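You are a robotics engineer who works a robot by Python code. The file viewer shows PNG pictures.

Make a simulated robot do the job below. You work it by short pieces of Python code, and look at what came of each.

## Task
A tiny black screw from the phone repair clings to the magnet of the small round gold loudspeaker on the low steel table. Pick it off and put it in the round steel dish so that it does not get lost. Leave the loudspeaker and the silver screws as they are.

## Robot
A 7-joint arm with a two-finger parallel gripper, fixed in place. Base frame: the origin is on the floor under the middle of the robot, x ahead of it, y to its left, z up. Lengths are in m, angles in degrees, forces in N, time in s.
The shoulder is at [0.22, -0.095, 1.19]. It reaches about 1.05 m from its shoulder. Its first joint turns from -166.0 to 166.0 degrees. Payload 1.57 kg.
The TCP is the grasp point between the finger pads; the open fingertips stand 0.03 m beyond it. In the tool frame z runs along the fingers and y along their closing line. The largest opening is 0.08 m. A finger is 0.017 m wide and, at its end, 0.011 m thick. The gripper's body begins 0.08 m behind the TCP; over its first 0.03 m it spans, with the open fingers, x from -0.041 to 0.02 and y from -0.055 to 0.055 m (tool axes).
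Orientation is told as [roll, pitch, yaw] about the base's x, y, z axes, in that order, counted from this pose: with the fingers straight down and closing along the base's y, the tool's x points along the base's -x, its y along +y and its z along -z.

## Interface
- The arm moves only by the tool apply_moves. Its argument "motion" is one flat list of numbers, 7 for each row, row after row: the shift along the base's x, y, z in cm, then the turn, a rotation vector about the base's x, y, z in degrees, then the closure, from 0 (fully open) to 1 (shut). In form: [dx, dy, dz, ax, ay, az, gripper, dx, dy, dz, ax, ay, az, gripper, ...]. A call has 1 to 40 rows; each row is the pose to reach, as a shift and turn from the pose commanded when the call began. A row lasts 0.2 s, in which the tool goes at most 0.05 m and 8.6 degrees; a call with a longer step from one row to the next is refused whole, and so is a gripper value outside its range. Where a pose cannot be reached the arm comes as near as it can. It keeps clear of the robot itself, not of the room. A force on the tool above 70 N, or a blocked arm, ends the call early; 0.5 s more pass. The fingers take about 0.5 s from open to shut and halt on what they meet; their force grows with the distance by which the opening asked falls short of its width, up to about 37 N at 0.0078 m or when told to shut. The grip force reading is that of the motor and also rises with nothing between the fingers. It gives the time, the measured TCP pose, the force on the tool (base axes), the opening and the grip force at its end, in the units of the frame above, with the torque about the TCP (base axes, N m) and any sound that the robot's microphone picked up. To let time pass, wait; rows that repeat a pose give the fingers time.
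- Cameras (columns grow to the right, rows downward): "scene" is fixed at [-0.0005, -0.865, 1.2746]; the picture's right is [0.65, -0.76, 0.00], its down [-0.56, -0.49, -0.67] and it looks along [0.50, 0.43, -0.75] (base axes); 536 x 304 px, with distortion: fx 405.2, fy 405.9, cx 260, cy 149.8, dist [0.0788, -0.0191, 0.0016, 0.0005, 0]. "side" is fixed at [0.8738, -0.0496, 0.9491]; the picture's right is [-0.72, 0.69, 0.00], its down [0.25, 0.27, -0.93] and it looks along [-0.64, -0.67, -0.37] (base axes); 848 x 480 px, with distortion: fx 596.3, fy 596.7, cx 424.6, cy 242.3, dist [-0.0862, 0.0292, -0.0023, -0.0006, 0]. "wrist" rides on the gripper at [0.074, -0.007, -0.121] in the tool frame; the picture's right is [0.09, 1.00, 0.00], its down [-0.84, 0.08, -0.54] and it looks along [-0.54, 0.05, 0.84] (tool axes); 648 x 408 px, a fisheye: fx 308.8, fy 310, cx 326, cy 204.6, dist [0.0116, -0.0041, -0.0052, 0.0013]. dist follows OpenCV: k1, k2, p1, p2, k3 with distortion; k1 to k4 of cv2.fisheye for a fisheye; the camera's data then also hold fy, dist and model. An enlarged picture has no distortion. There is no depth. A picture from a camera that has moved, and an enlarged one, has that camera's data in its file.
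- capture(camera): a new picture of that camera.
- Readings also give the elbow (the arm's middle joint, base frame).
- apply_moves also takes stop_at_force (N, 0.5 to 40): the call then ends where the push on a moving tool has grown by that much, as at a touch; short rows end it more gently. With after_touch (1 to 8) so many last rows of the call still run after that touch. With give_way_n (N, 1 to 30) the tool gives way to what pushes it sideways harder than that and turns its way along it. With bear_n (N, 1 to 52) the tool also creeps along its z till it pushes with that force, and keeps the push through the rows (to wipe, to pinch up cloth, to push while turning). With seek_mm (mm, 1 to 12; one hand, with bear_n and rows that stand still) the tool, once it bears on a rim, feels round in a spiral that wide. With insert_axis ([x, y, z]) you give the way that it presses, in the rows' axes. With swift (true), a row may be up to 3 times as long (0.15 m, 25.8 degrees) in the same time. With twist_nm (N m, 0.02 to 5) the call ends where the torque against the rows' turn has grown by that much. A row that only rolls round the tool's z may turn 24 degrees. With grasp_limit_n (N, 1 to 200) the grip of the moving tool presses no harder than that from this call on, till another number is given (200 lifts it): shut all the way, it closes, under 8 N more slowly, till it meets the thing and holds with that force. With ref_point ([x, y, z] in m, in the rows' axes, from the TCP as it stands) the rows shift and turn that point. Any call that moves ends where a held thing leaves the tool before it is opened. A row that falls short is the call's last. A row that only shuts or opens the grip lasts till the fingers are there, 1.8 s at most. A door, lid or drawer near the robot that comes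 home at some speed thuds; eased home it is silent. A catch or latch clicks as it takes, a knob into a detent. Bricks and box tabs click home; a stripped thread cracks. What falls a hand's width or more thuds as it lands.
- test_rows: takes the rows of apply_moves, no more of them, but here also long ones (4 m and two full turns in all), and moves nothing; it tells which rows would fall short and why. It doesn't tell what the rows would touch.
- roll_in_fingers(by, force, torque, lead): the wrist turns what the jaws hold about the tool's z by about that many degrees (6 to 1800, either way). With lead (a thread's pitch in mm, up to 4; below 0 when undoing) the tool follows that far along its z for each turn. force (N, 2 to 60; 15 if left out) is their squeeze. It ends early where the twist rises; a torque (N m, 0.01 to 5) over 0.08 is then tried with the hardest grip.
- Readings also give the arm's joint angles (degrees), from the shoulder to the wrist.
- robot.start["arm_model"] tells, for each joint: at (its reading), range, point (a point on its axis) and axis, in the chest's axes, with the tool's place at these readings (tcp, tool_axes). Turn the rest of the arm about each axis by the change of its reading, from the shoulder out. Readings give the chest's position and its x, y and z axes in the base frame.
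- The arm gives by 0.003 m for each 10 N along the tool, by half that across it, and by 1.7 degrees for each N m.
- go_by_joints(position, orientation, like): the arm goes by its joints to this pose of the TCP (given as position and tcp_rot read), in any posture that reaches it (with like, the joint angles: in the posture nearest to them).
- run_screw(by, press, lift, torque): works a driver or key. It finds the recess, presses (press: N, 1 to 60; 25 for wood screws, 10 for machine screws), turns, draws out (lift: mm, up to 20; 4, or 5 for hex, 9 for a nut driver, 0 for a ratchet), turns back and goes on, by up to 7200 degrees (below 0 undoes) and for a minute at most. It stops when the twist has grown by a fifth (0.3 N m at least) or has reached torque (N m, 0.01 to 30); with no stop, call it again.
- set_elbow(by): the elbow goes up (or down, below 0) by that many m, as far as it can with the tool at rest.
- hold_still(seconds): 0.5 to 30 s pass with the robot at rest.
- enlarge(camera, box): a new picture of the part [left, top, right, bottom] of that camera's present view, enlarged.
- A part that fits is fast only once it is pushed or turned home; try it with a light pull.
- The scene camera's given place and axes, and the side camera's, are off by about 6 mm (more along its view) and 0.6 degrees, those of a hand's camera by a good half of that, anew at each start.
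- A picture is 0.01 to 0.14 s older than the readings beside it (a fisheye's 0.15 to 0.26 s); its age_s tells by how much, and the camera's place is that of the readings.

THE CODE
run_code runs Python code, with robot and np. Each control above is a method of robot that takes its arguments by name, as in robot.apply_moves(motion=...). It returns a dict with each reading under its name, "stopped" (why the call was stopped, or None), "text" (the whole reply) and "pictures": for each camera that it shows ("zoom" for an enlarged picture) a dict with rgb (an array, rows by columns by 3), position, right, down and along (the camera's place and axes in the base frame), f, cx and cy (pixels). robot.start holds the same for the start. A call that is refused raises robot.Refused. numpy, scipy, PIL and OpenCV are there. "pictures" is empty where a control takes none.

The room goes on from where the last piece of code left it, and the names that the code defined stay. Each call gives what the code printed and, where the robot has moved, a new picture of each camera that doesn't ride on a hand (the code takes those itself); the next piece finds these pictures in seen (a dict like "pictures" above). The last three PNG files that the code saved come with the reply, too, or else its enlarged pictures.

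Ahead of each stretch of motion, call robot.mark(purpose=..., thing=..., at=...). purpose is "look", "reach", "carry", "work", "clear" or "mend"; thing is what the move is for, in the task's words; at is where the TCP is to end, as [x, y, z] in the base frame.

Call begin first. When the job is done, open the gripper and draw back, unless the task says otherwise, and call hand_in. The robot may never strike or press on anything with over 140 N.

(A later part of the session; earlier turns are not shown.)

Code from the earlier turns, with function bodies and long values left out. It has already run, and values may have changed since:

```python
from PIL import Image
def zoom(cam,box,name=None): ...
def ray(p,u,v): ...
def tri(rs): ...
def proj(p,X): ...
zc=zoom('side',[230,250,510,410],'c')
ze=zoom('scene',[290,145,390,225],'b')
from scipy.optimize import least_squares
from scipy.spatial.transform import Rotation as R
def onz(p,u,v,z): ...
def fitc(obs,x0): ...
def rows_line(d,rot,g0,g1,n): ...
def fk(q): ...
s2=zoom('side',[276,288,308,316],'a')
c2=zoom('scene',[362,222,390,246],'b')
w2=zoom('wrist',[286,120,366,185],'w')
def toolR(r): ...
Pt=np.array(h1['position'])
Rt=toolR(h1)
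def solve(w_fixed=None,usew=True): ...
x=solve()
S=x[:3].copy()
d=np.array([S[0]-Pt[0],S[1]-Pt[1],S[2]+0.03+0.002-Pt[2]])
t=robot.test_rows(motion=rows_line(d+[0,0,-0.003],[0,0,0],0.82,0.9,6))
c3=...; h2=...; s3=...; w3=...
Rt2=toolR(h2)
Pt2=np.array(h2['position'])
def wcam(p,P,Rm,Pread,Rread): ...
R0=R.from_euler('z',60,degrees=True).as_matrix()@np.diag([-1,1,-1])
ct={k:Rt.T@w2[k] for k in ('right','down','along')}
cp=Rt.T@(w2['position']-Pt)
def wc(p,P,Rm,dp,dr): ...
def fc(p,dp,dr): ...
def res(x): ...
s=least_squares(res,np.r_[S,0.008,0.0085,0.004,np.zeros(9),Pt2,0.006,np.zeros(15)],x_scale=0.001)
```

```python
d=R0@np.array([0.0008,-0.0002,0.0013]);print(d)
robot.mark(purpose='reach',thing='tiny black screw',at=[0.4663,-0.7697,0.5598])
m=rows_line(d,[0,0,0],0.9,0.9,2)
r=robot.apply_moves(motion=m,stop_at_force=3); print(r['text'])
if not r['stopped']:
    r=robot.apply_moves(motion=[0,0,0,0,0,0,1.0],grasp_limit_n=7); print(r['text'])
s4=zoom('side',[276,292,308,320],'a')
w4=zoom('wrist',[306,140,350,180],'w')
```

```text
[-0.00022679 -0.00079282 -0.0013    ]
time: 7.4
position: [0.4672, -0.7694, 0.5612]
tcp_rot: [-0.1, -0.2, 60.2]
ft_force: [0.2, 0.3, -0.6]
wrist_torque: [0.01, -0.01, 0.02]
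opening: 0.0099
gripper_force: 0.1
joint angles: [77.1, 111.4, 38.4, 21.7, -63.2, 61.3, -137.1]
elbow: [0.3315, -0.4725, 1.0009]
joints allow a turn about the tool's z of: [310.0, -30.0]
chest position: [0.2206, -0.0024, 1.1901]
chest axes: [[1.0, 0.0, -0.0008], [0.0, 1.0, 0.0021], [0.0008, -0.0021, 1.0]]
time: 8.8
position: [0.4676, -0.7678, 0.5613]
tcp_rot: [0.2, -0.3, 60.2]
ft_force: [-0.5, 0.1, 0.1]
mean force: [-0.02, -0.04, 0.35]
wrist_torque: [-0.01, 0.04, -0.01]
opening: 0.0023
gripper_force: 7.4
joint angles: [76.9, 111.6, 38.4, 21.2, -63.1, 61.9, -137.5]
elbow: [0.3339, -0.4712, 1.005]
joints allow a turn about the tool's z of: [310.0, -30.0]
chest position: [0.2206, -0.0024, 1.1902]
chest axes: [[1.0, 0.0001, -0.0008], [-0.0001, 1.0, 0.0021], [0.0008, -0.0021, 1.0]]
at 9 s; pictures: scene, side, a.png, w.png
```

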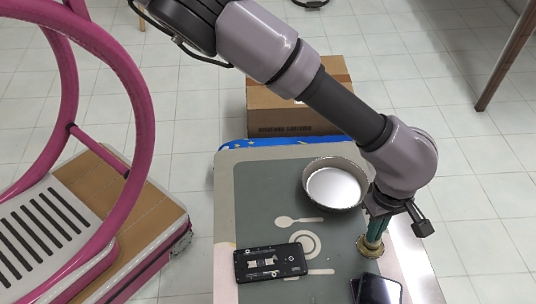

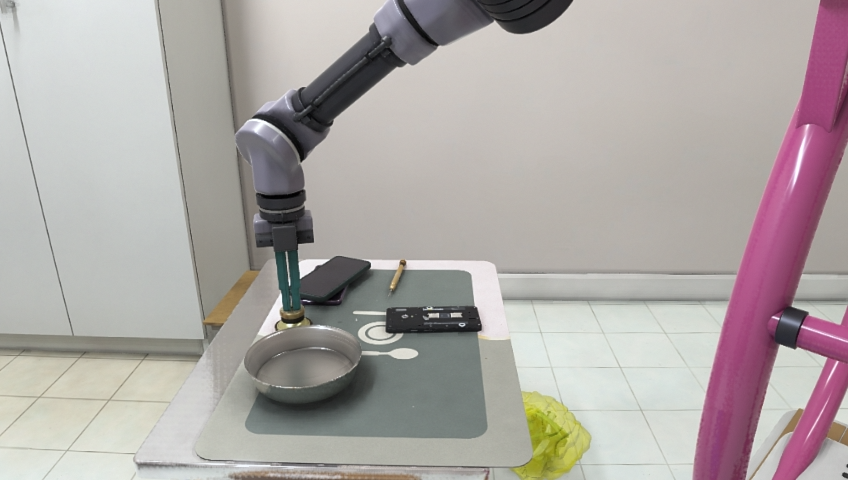

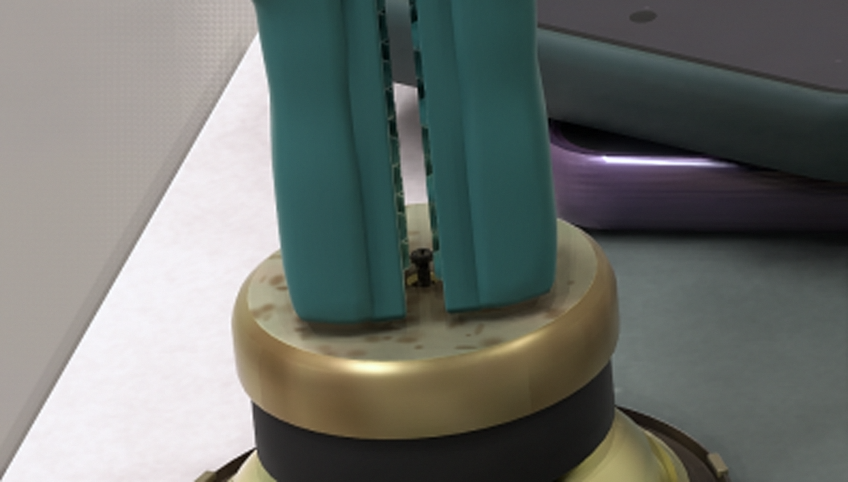

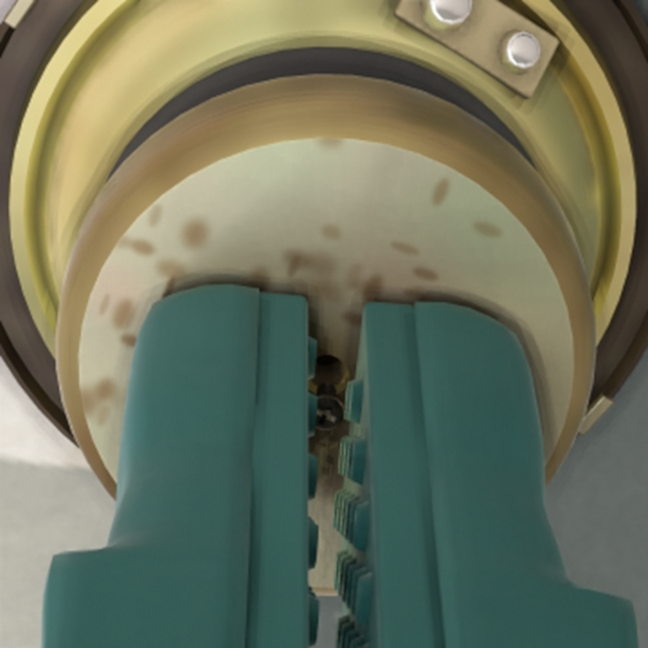

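```python
Pc=np.array([0.4665,-0.7697,0.5598])
robot.mark(purpose='carry',thing='tiny black screw',at=[0.4665,-0.7697,0.595])
m=[]
for z in (0.1,0.35,0.9,1.8,2.8,3.5): m+=[0,0,z,0,0,0,1.0]
r=robot.apply_moves(motion=m); print(r['text']);h5=r
Pc=Pc+[0,0,0.035]
s5=zoom('side',[272,280,312,320],'a')
w5=zoom('wrist',[306,135,350,180],'w')
```

```text
time: 11.2
position: [0.4663, -0.7678, 0.5961]
tcp_rot: [0.2, -0.3, 60.2]
ft_force: [0.4, 0.1, 0.1]
wrist_torque: [-0.02, 0.02, -0.01]
opening: 0.0023
gripper_force: 7.2
joint angles: [81.2, 103.8, 36.9, 36.0, -65.5, 58.0, -129.3]
elbow: [0.3098, -0.5037, 1.053]
joints allow a turn about the tool's z of: [320.0, -40.0]
chest position: [0.2206, -0.0025, 1.1902]
chest axes: [[1.0, 0.0, -0.0008], [0.0, 1.0, 0.0022], [0.0008, -0.0022, 1.0]]
at 11 s; pictures: scene, side, a.png, w.png
```

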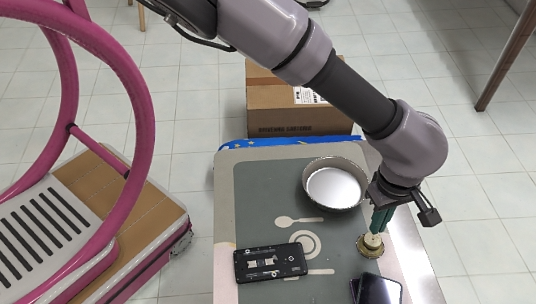

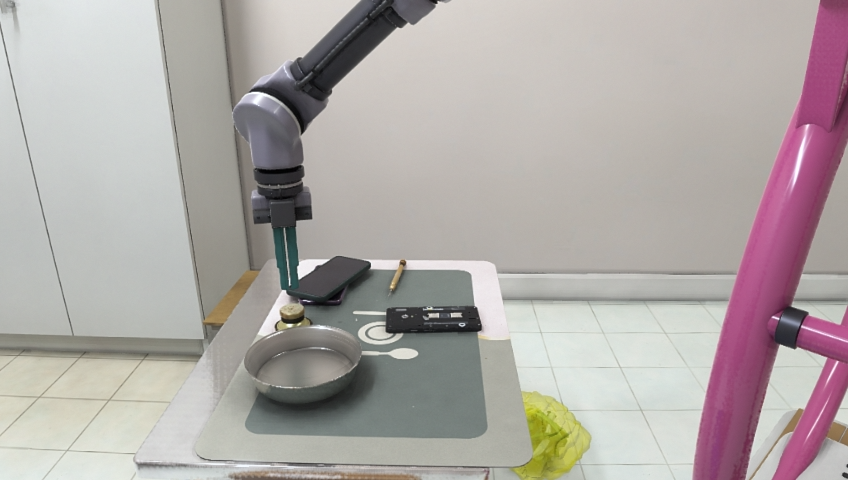

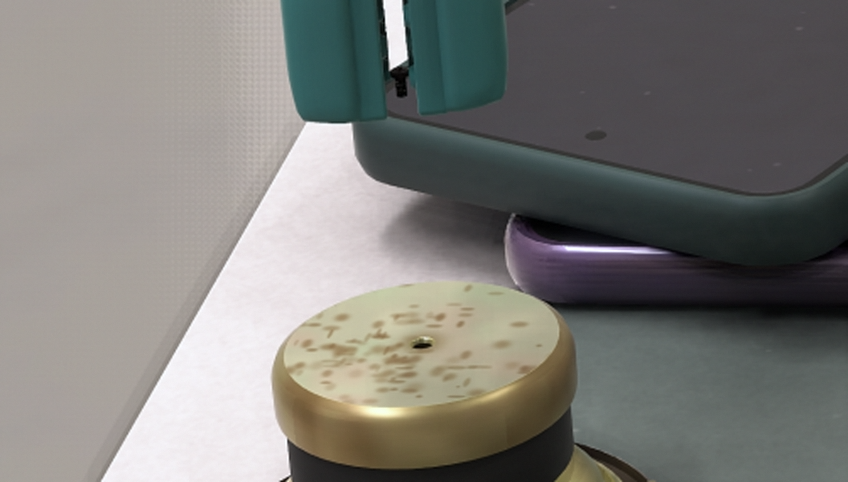

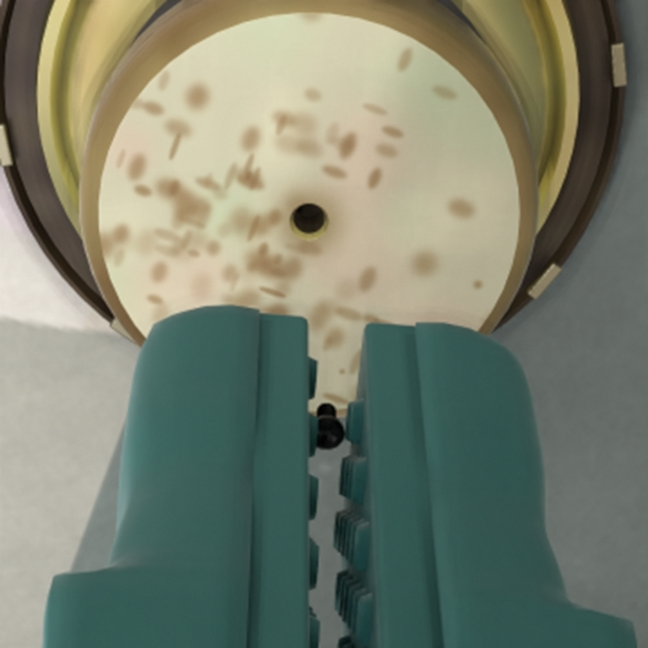

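```python
D=np.array([0.5335,-0.6325,0.548])
robot.mark(purpose='carry',thing='tiny black screw',at=[float(v) for v in D])
m=[];n=12
for i in range(1,n+1):
    t=i/n
    a_=min(1,t/0.8); sxy=a_*a_*(3-2*a_)
    b_=max(0,(t-0.5)/0.5); sz=b_*b_*(3-2*b_)
    dd=(D-Pc)*100
    m+=[dd[0]*sxy,dd[1]*sxy,dd[2]*sz,0,0,0,1.0]
m=[float(v) for v in m]
print(np.round(np.array(m).reshape(-1,7)[:,:3],1))
t=robot.test_rows(motion=m);print(t['text'])
if 'every row' in t['text']:
    r=robot.apply_moves(motion=m); print(r['text']);h6=r;Pc=D.copy()
    s6=zoom('side',[240,315,370,410],'a')
    c6=zoom('scene',[295,150,380,220],'b')
    w6=robot.capture(camera='wrist')['pictures']['wrist'];Image.fromarray(w6['rgb']).resize((1296,816),Image.LANCZOS).save('w.png')
```

```text
[[ 0.2  0.4 -0. ]
 [ 0.8  1.5 -0. ]
 [ 1.6  3.2 -0. ]
 [ 2.5  5.2 -0. ]
 [ 3.6  7.3 -0. ]
 [ 4.6  9.4 -0. ]
 [ 5.5 11.2 -0.3]
 [ 6.2 12.7 -1.2]
 [ 6.6 13.6 -2.3]
 [ 6.7 13.7 -3.5]
 [ 6.7 13.7 -4.3]
 [ 6.7 13.7 -4.7]]
every row is in reach
time: 13.8
position: [0.5344, -0.6314, 0.55]
tcp_rot: [0.2, -0.3, 60.2]
ft_force: [-0.1, 0.3, -0.2]
wrist_torque: [-0.03, -0.01, -0.02]
opening: 0.0023
gripper_force: 7.2
joint angles: [76.8, 99.5, 30.6, 61.6, -72.7, 40.1, -95.3]
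elbow: [0.3367, -0.5004, 1.0818]
joints allow a turn about the tool's z of: [340.0, -80.0]
chest position: [0.2207, -0.0023, 1.1901]
chest axes: [[1.0, 0.0001, -0.0008], [-0.0001, 1.0, 0.002], [0.0008, -0.002, 1.0]]
at 14 s; pictures: scene, side, a.png, b.png, w.png
```

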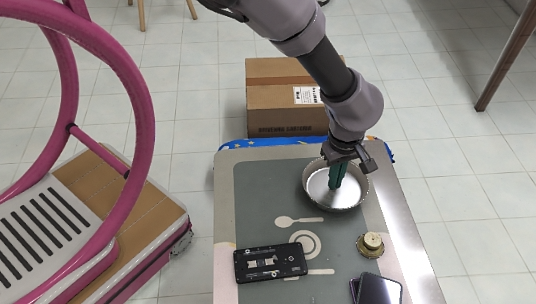

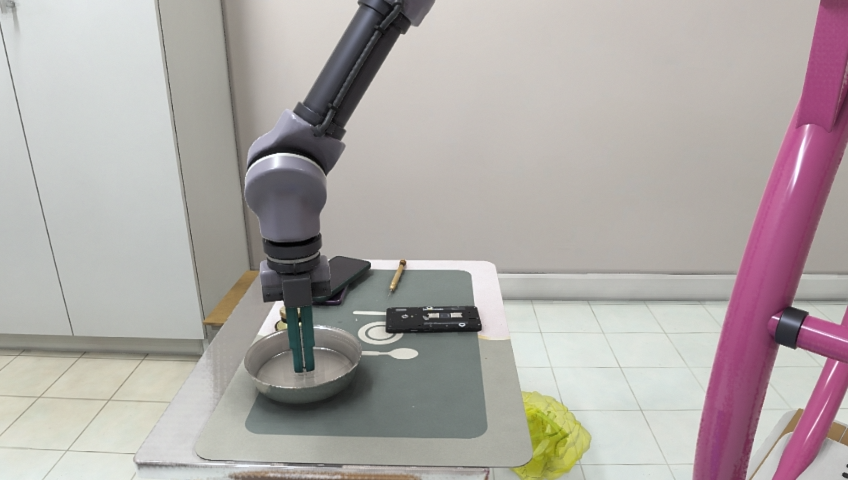

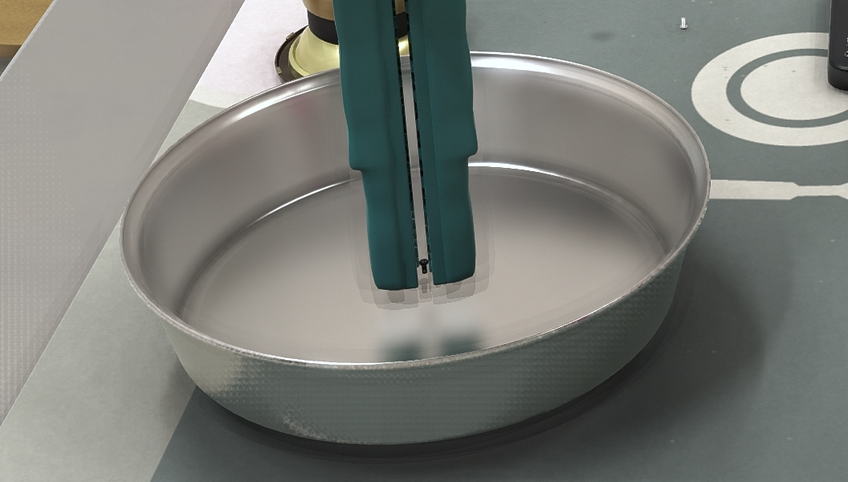

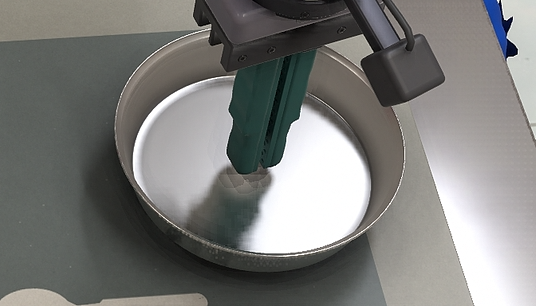

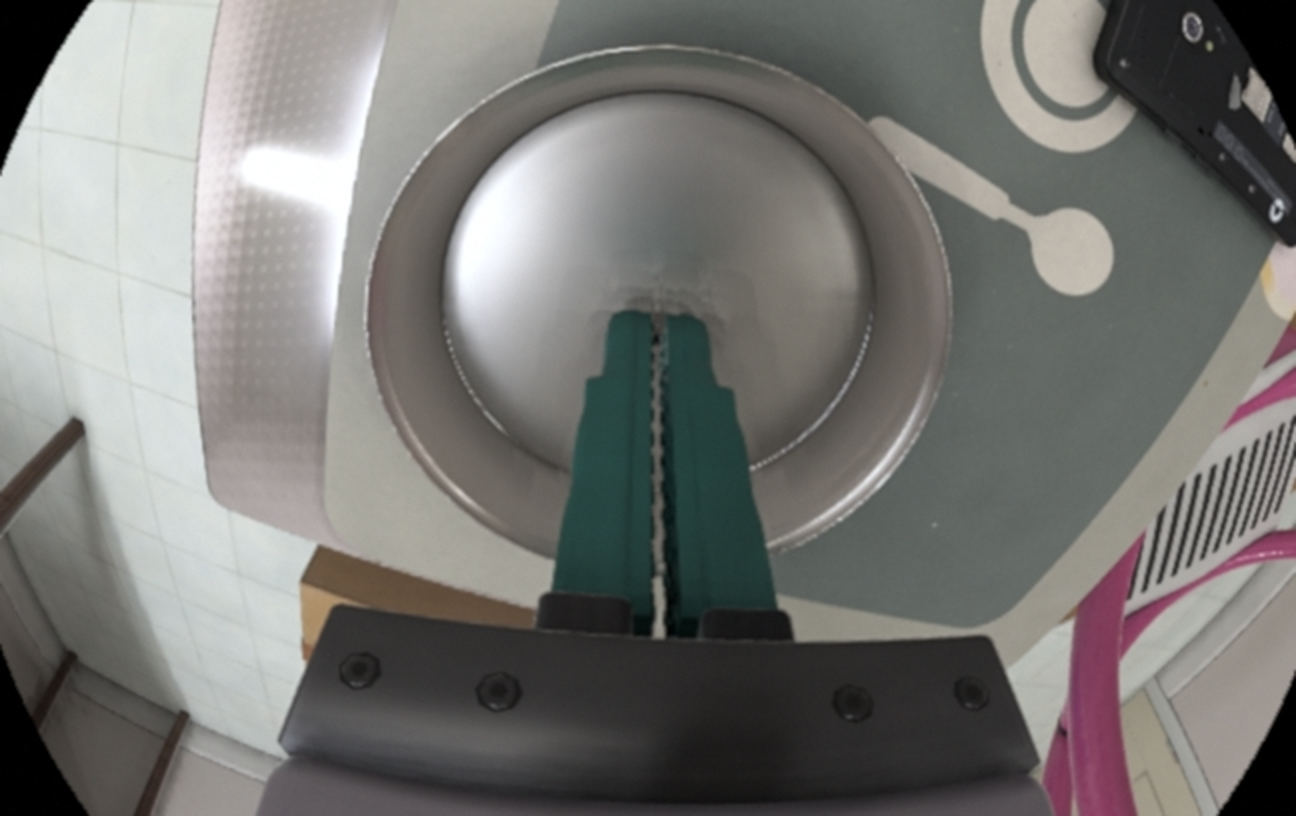

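```python
import cv2
xs=s.x
sc=lambda p:fc(p,xs[6:9],xs[19:22]); cc=lambda p:fc(p,xs[9:12],xs[22:25])
Ra=R.from_rotvec(xs[28:31]).as_matrix()@R0
W=wc(w6,Pc,Ra,xs[12:15],xs[25:28])
def und(pts):
    K=np.array([[w6['f'],0,w6['cx']],[0,w6['fy'],w6['cy']],[0,0,1]])
    u=cv2.fisheye.undistortPoints((np.array(pts,float).reshape(-1,1,2)-0.5)/2,K,np.array(w6['dist']),P=K)
    return [tuple(q) for q in u.reshape(-1,2)]
wf=und([(443,300),(658,91),(875,300),(500,432),(810,432),(520,138),(800,142)])
wr=und([(366,320),(660,44),(952,310),(470,108),(855,112),(880,480),(430,480)])
print('rim',fitc([(W,wr),(cc(ze),[(124,130),(235,41),(379,158),(270,243)]),(sc(s6),[(120,235),(500,52),(711,190),(350,368)])],[0.53,-0.63,0.53,0.08]))
print('floor',fitc([(W,wf),(cc(ze),[(140,155),(230,86),(349,180),(290,98),(175,100)]),(sc(s6),[(300,198),(500,166),(600,190),(180,310),(668,250)])],[0.53,-0.63,0.5,0.07]))
print('spoon end',tri([ray(cc(ze),18,289),ray(sc(zc),569,308)]))
s7=zoom('side',[285,355,325,392],'a')
w7=zoom('wrist',[296,125,360,185],'w')
print(s7['f'],proj(sc(s7),Pc+Ra@np.array([-0.008,-0.002,0.03])))
for zf_ in (0.503,0.506,0.509,0.512):
    X=Pc+Ra@np.array([0.008,-0.002,0.03]);X[2]=2*zf_-X[2];print(zf_,proj(sc(s7),X))
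```

```text
rim (array([ 0.53242407, -0.63441073,  0.5392052 ,  0.07453197]), np.float64(0.002337723720384044))
floor (array([ 0.53255657, -0.63417229,  0.50994249,  0.06325388]), np.float64(0.0012012911129907211))
spoon end (array([ 0.38239064, -0.58019502,  0.50013547]), [np.float64(0.00046900184406108137), np.float64(0.00046900184406126785)])
7546.1 [408.51461263 225.92358898]
0.503 [421.998658   386.35728903]
0.506 [417.77027656 337.60166762]
0.509 [413.5182817  288.57377016]
0.512 [409.24247505 239.27130948]
at 14 s; pictures: a.png, w.png
```

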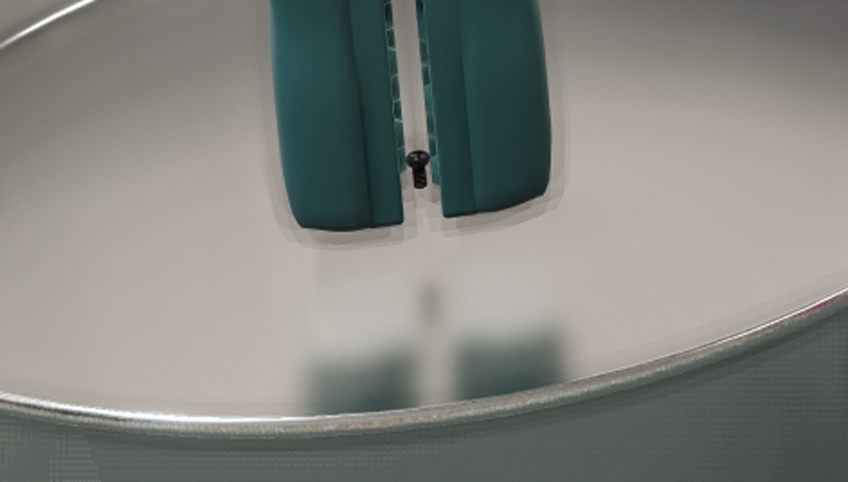

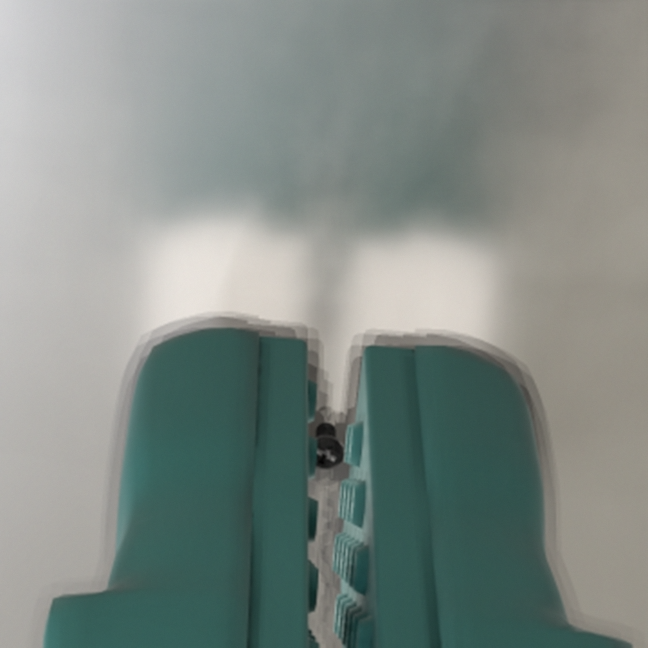

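```python
robot.mark(purpose='carry',thing='tiny black screw',at=[0.5335,-0.6325,0.541])
m=[]
for z in (0.2,0.4,0.55,0.65,0.7): m+=[0,0,-z,0,0,0,1.0]
r=robot.apply_moves(motion=m,stop_at_force=2.5); print(r['text'])
s8=zoom('side',[285,355,325,392],'a')
Pc=Pc+[0,0,-0.007]
robot.mark(purpose='clear',thing='tiny black screw',at=[0.5335,-0.6325,0.541])
r=robot.apply_moves(motion=[0,0,0,0,0,0,0.92, 0,0,0,0,0,0,0.82]); print(r['text'])
s9=zoom('side',[285,355,325,392],'b')
w9=zoom('wrist',[286,120,366,190],'w')
```

```text
time: 15.1
position: [0.5348, -0.6314, 0.5453]
tcp_rot: [0.2, -0.3, 60.2]
ft_force: [0.1, -0.1, 0.4]
wrist_torque: [0.0, 0.02, 0.0]
opening: 0.0023
gripper_force: 6.9
joint angles: [76.7, 100.0, 30.5, 61.0, -72.5, 39.9, -95.5]
elbow: [0.3397, -0.5007, 1.0777]
joints allow a turn about the tool's z of: [340.0, -70.0]
chest position: [0.2207, -0.0023, 1.1901]
chest axes: [[1.0, 0.0, -0.0008], [0.0, 1.0, 0.002], [0.0008, -0.002, 1.0]]
stopped in row 4: the force on the tool changed by as much as was asked; the commanded pose now lies on the row's line, as far along as the tool got
time: 17.1
position: [0.5348, -0.6312, 0.545]
tcp_rot: [-0.2, -0.2, 60.2]
ft_force: [0.5, -1.1, -0.9]
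mean force: [-0.06, 0.07, -0.18]
wrist_torque: [0.0, 0.0, 0.01]
opening: 0.0139
gripper_force: 0.0
joint angles: [76.8, 99.8, 30.3, 61.5, -72.7, 39.1, -94.7]
elbow: [0.3369, -0.502, 1.0803]
joints allow a turn about the tool's z of: [340.0, -70.0]
chest position: [0.2207, -0.0023, 1.1901]
chest axes: [[1.0, 0.0, -0.0008], [0.0, 1.0, 0.002], [0.0008, -0.002, 1.0]]
at 17 s; pictures: scene, side, a.png, b.png, w.png
```

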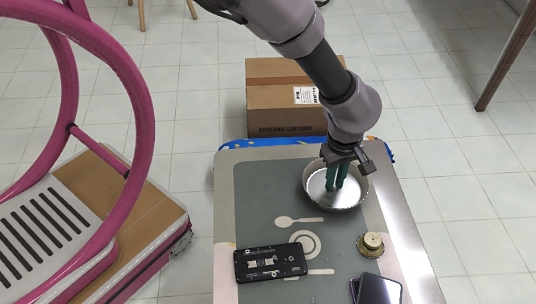

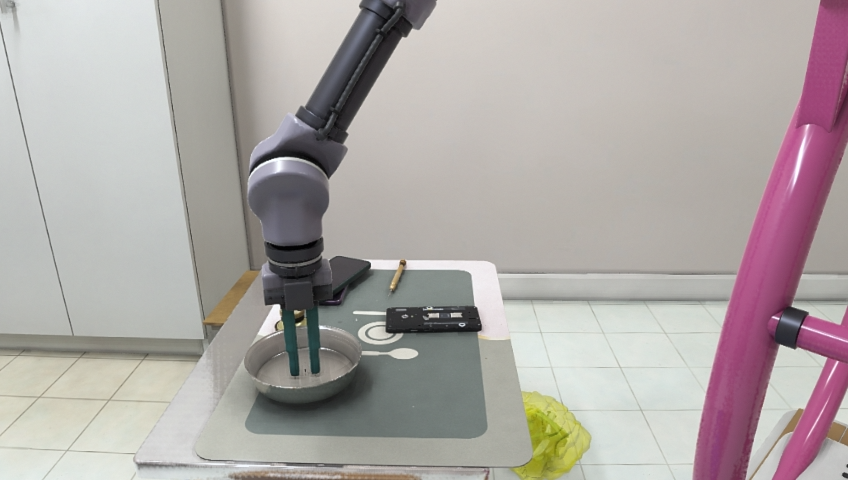

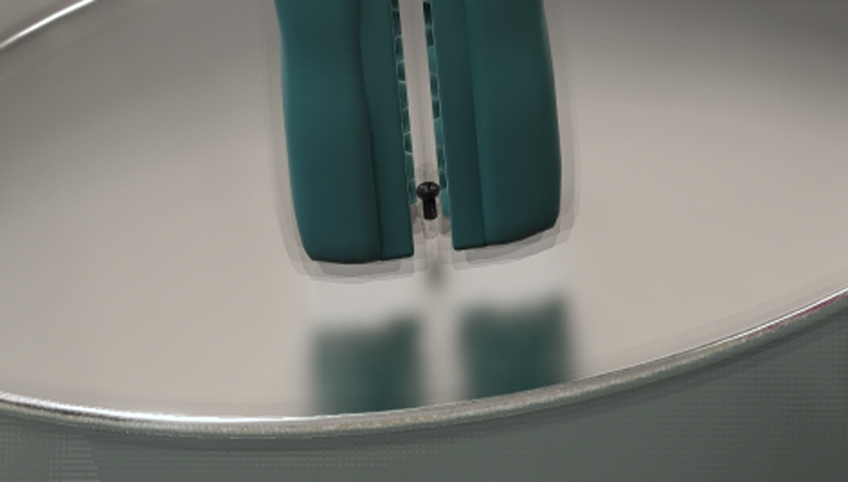

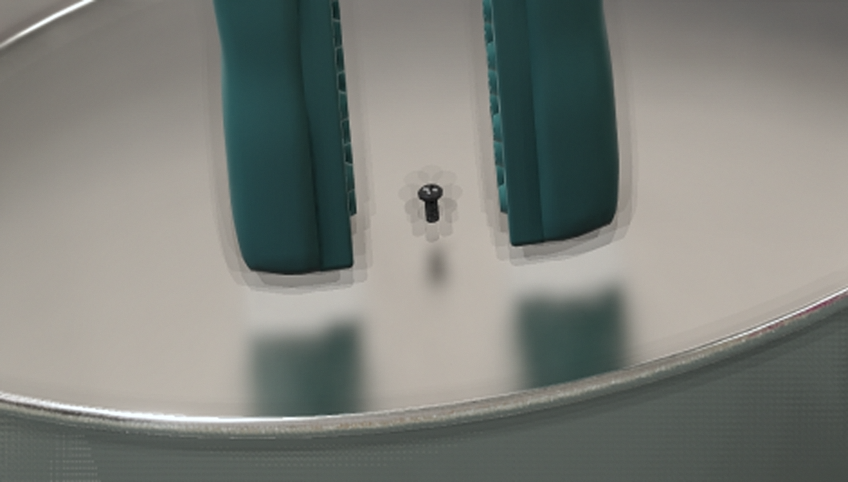

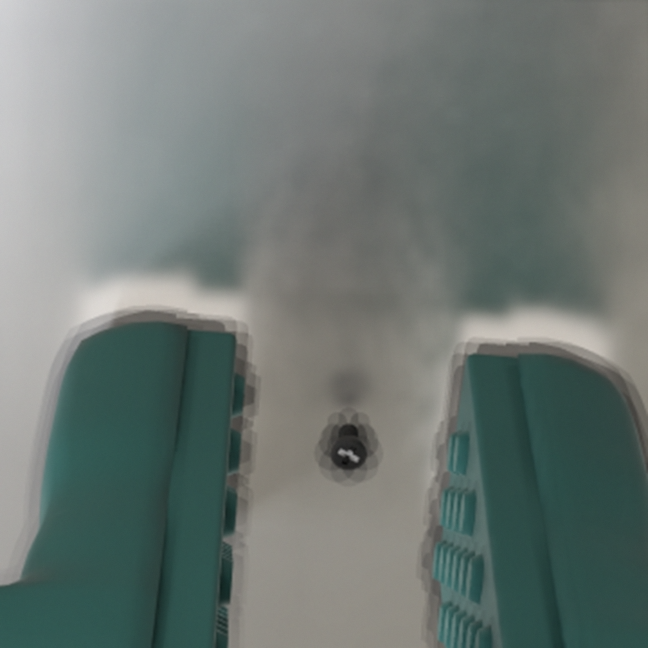

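```python
robot.mark(purpose='clear',thing='tiny black screw',at=[0.5335,-0.6325,0.683])
m=[];n=8
for i in range(1,n+1):
    t=i/n;sz=t*t*(3-2*t);g=0.82*(1-min(1,max(0,(t-0.25)/0.75)))
    m+=[0,0,14*sz,0,0,0,g]
r=robot.apply_moves(motion=[float(v) for v in m]); print(r['text'])
sa=zoom('side',[285,355,325,392],'a')
sb=zoom('side',[230,250,510,410],'b')
wf_=zoom('wrist',[280,60,370,150],'w')
print(sb['f'],zc['f'],np.abs(sb['rgb'].astype(int)-zc['rgb'].astype(int)).mean())
```

```text
time: 19.1
position: [0.5339, -0.6301, 0.6863]
tcp_rot: [-0.1, 0.1, 60.1]
ft_force: [0.0, 0.2, 0.0]
wrist_torque: [0.0, -0.03, 0.01]
opening: 0.08
gripper_force: 0.1
joint angles: [79.5, 81.7, 30.6, 80.8, -71.9, 40.5, -88.8]
elbow: [0.3203, -0.5206, 1.218]
joints allow a turn about the tool's z of: [350.0, -80.0]
chest position: [0.2206, -0.0023, 1.1901]
chest axes: [[1.0, 0.0, -0.0008], [0.0, 1.0, 0.002], [0.0008, -0.002, 1.0]]
1763.0 1763.0 3.9218868250737233
at 19 s; pictures: scene, side, a.png, b.png, w.png
```

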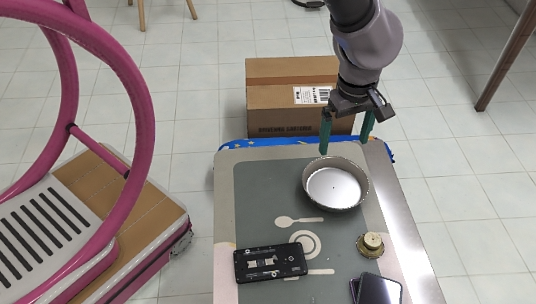

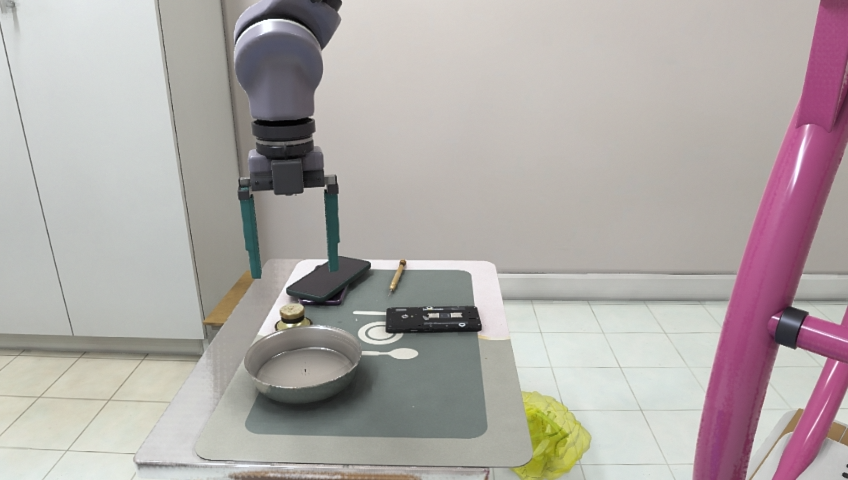

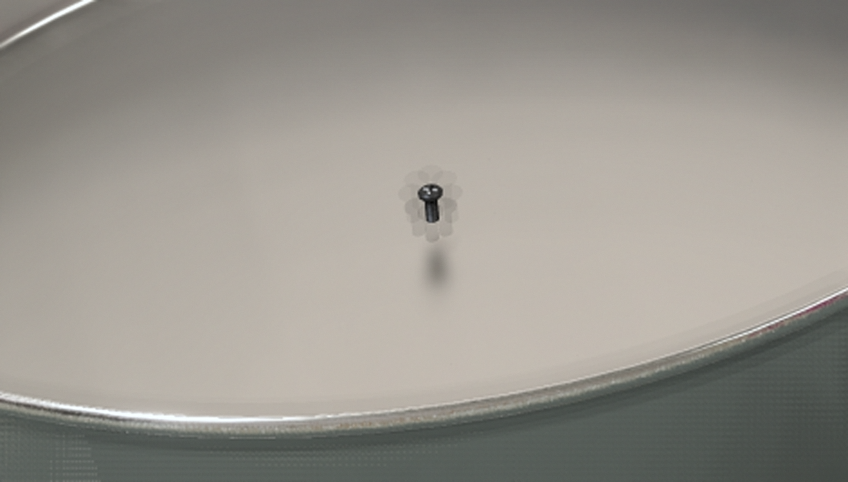

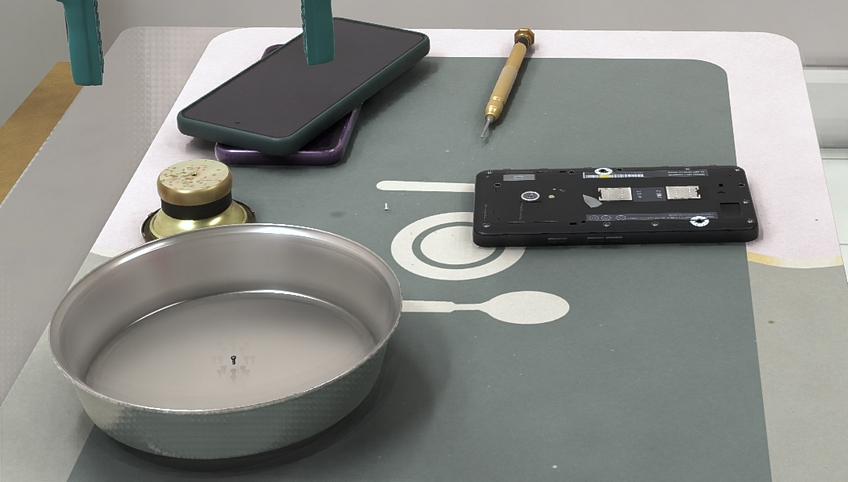

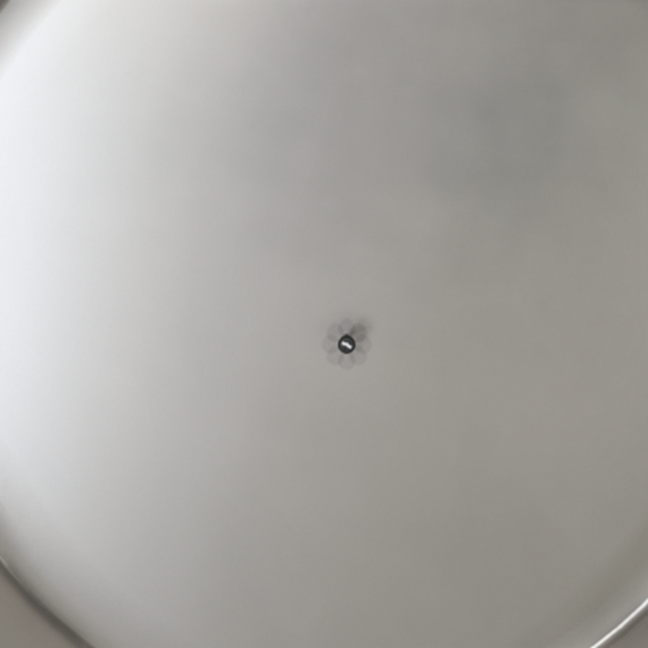

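Request:
hand_in()

```text
Handed in.
```

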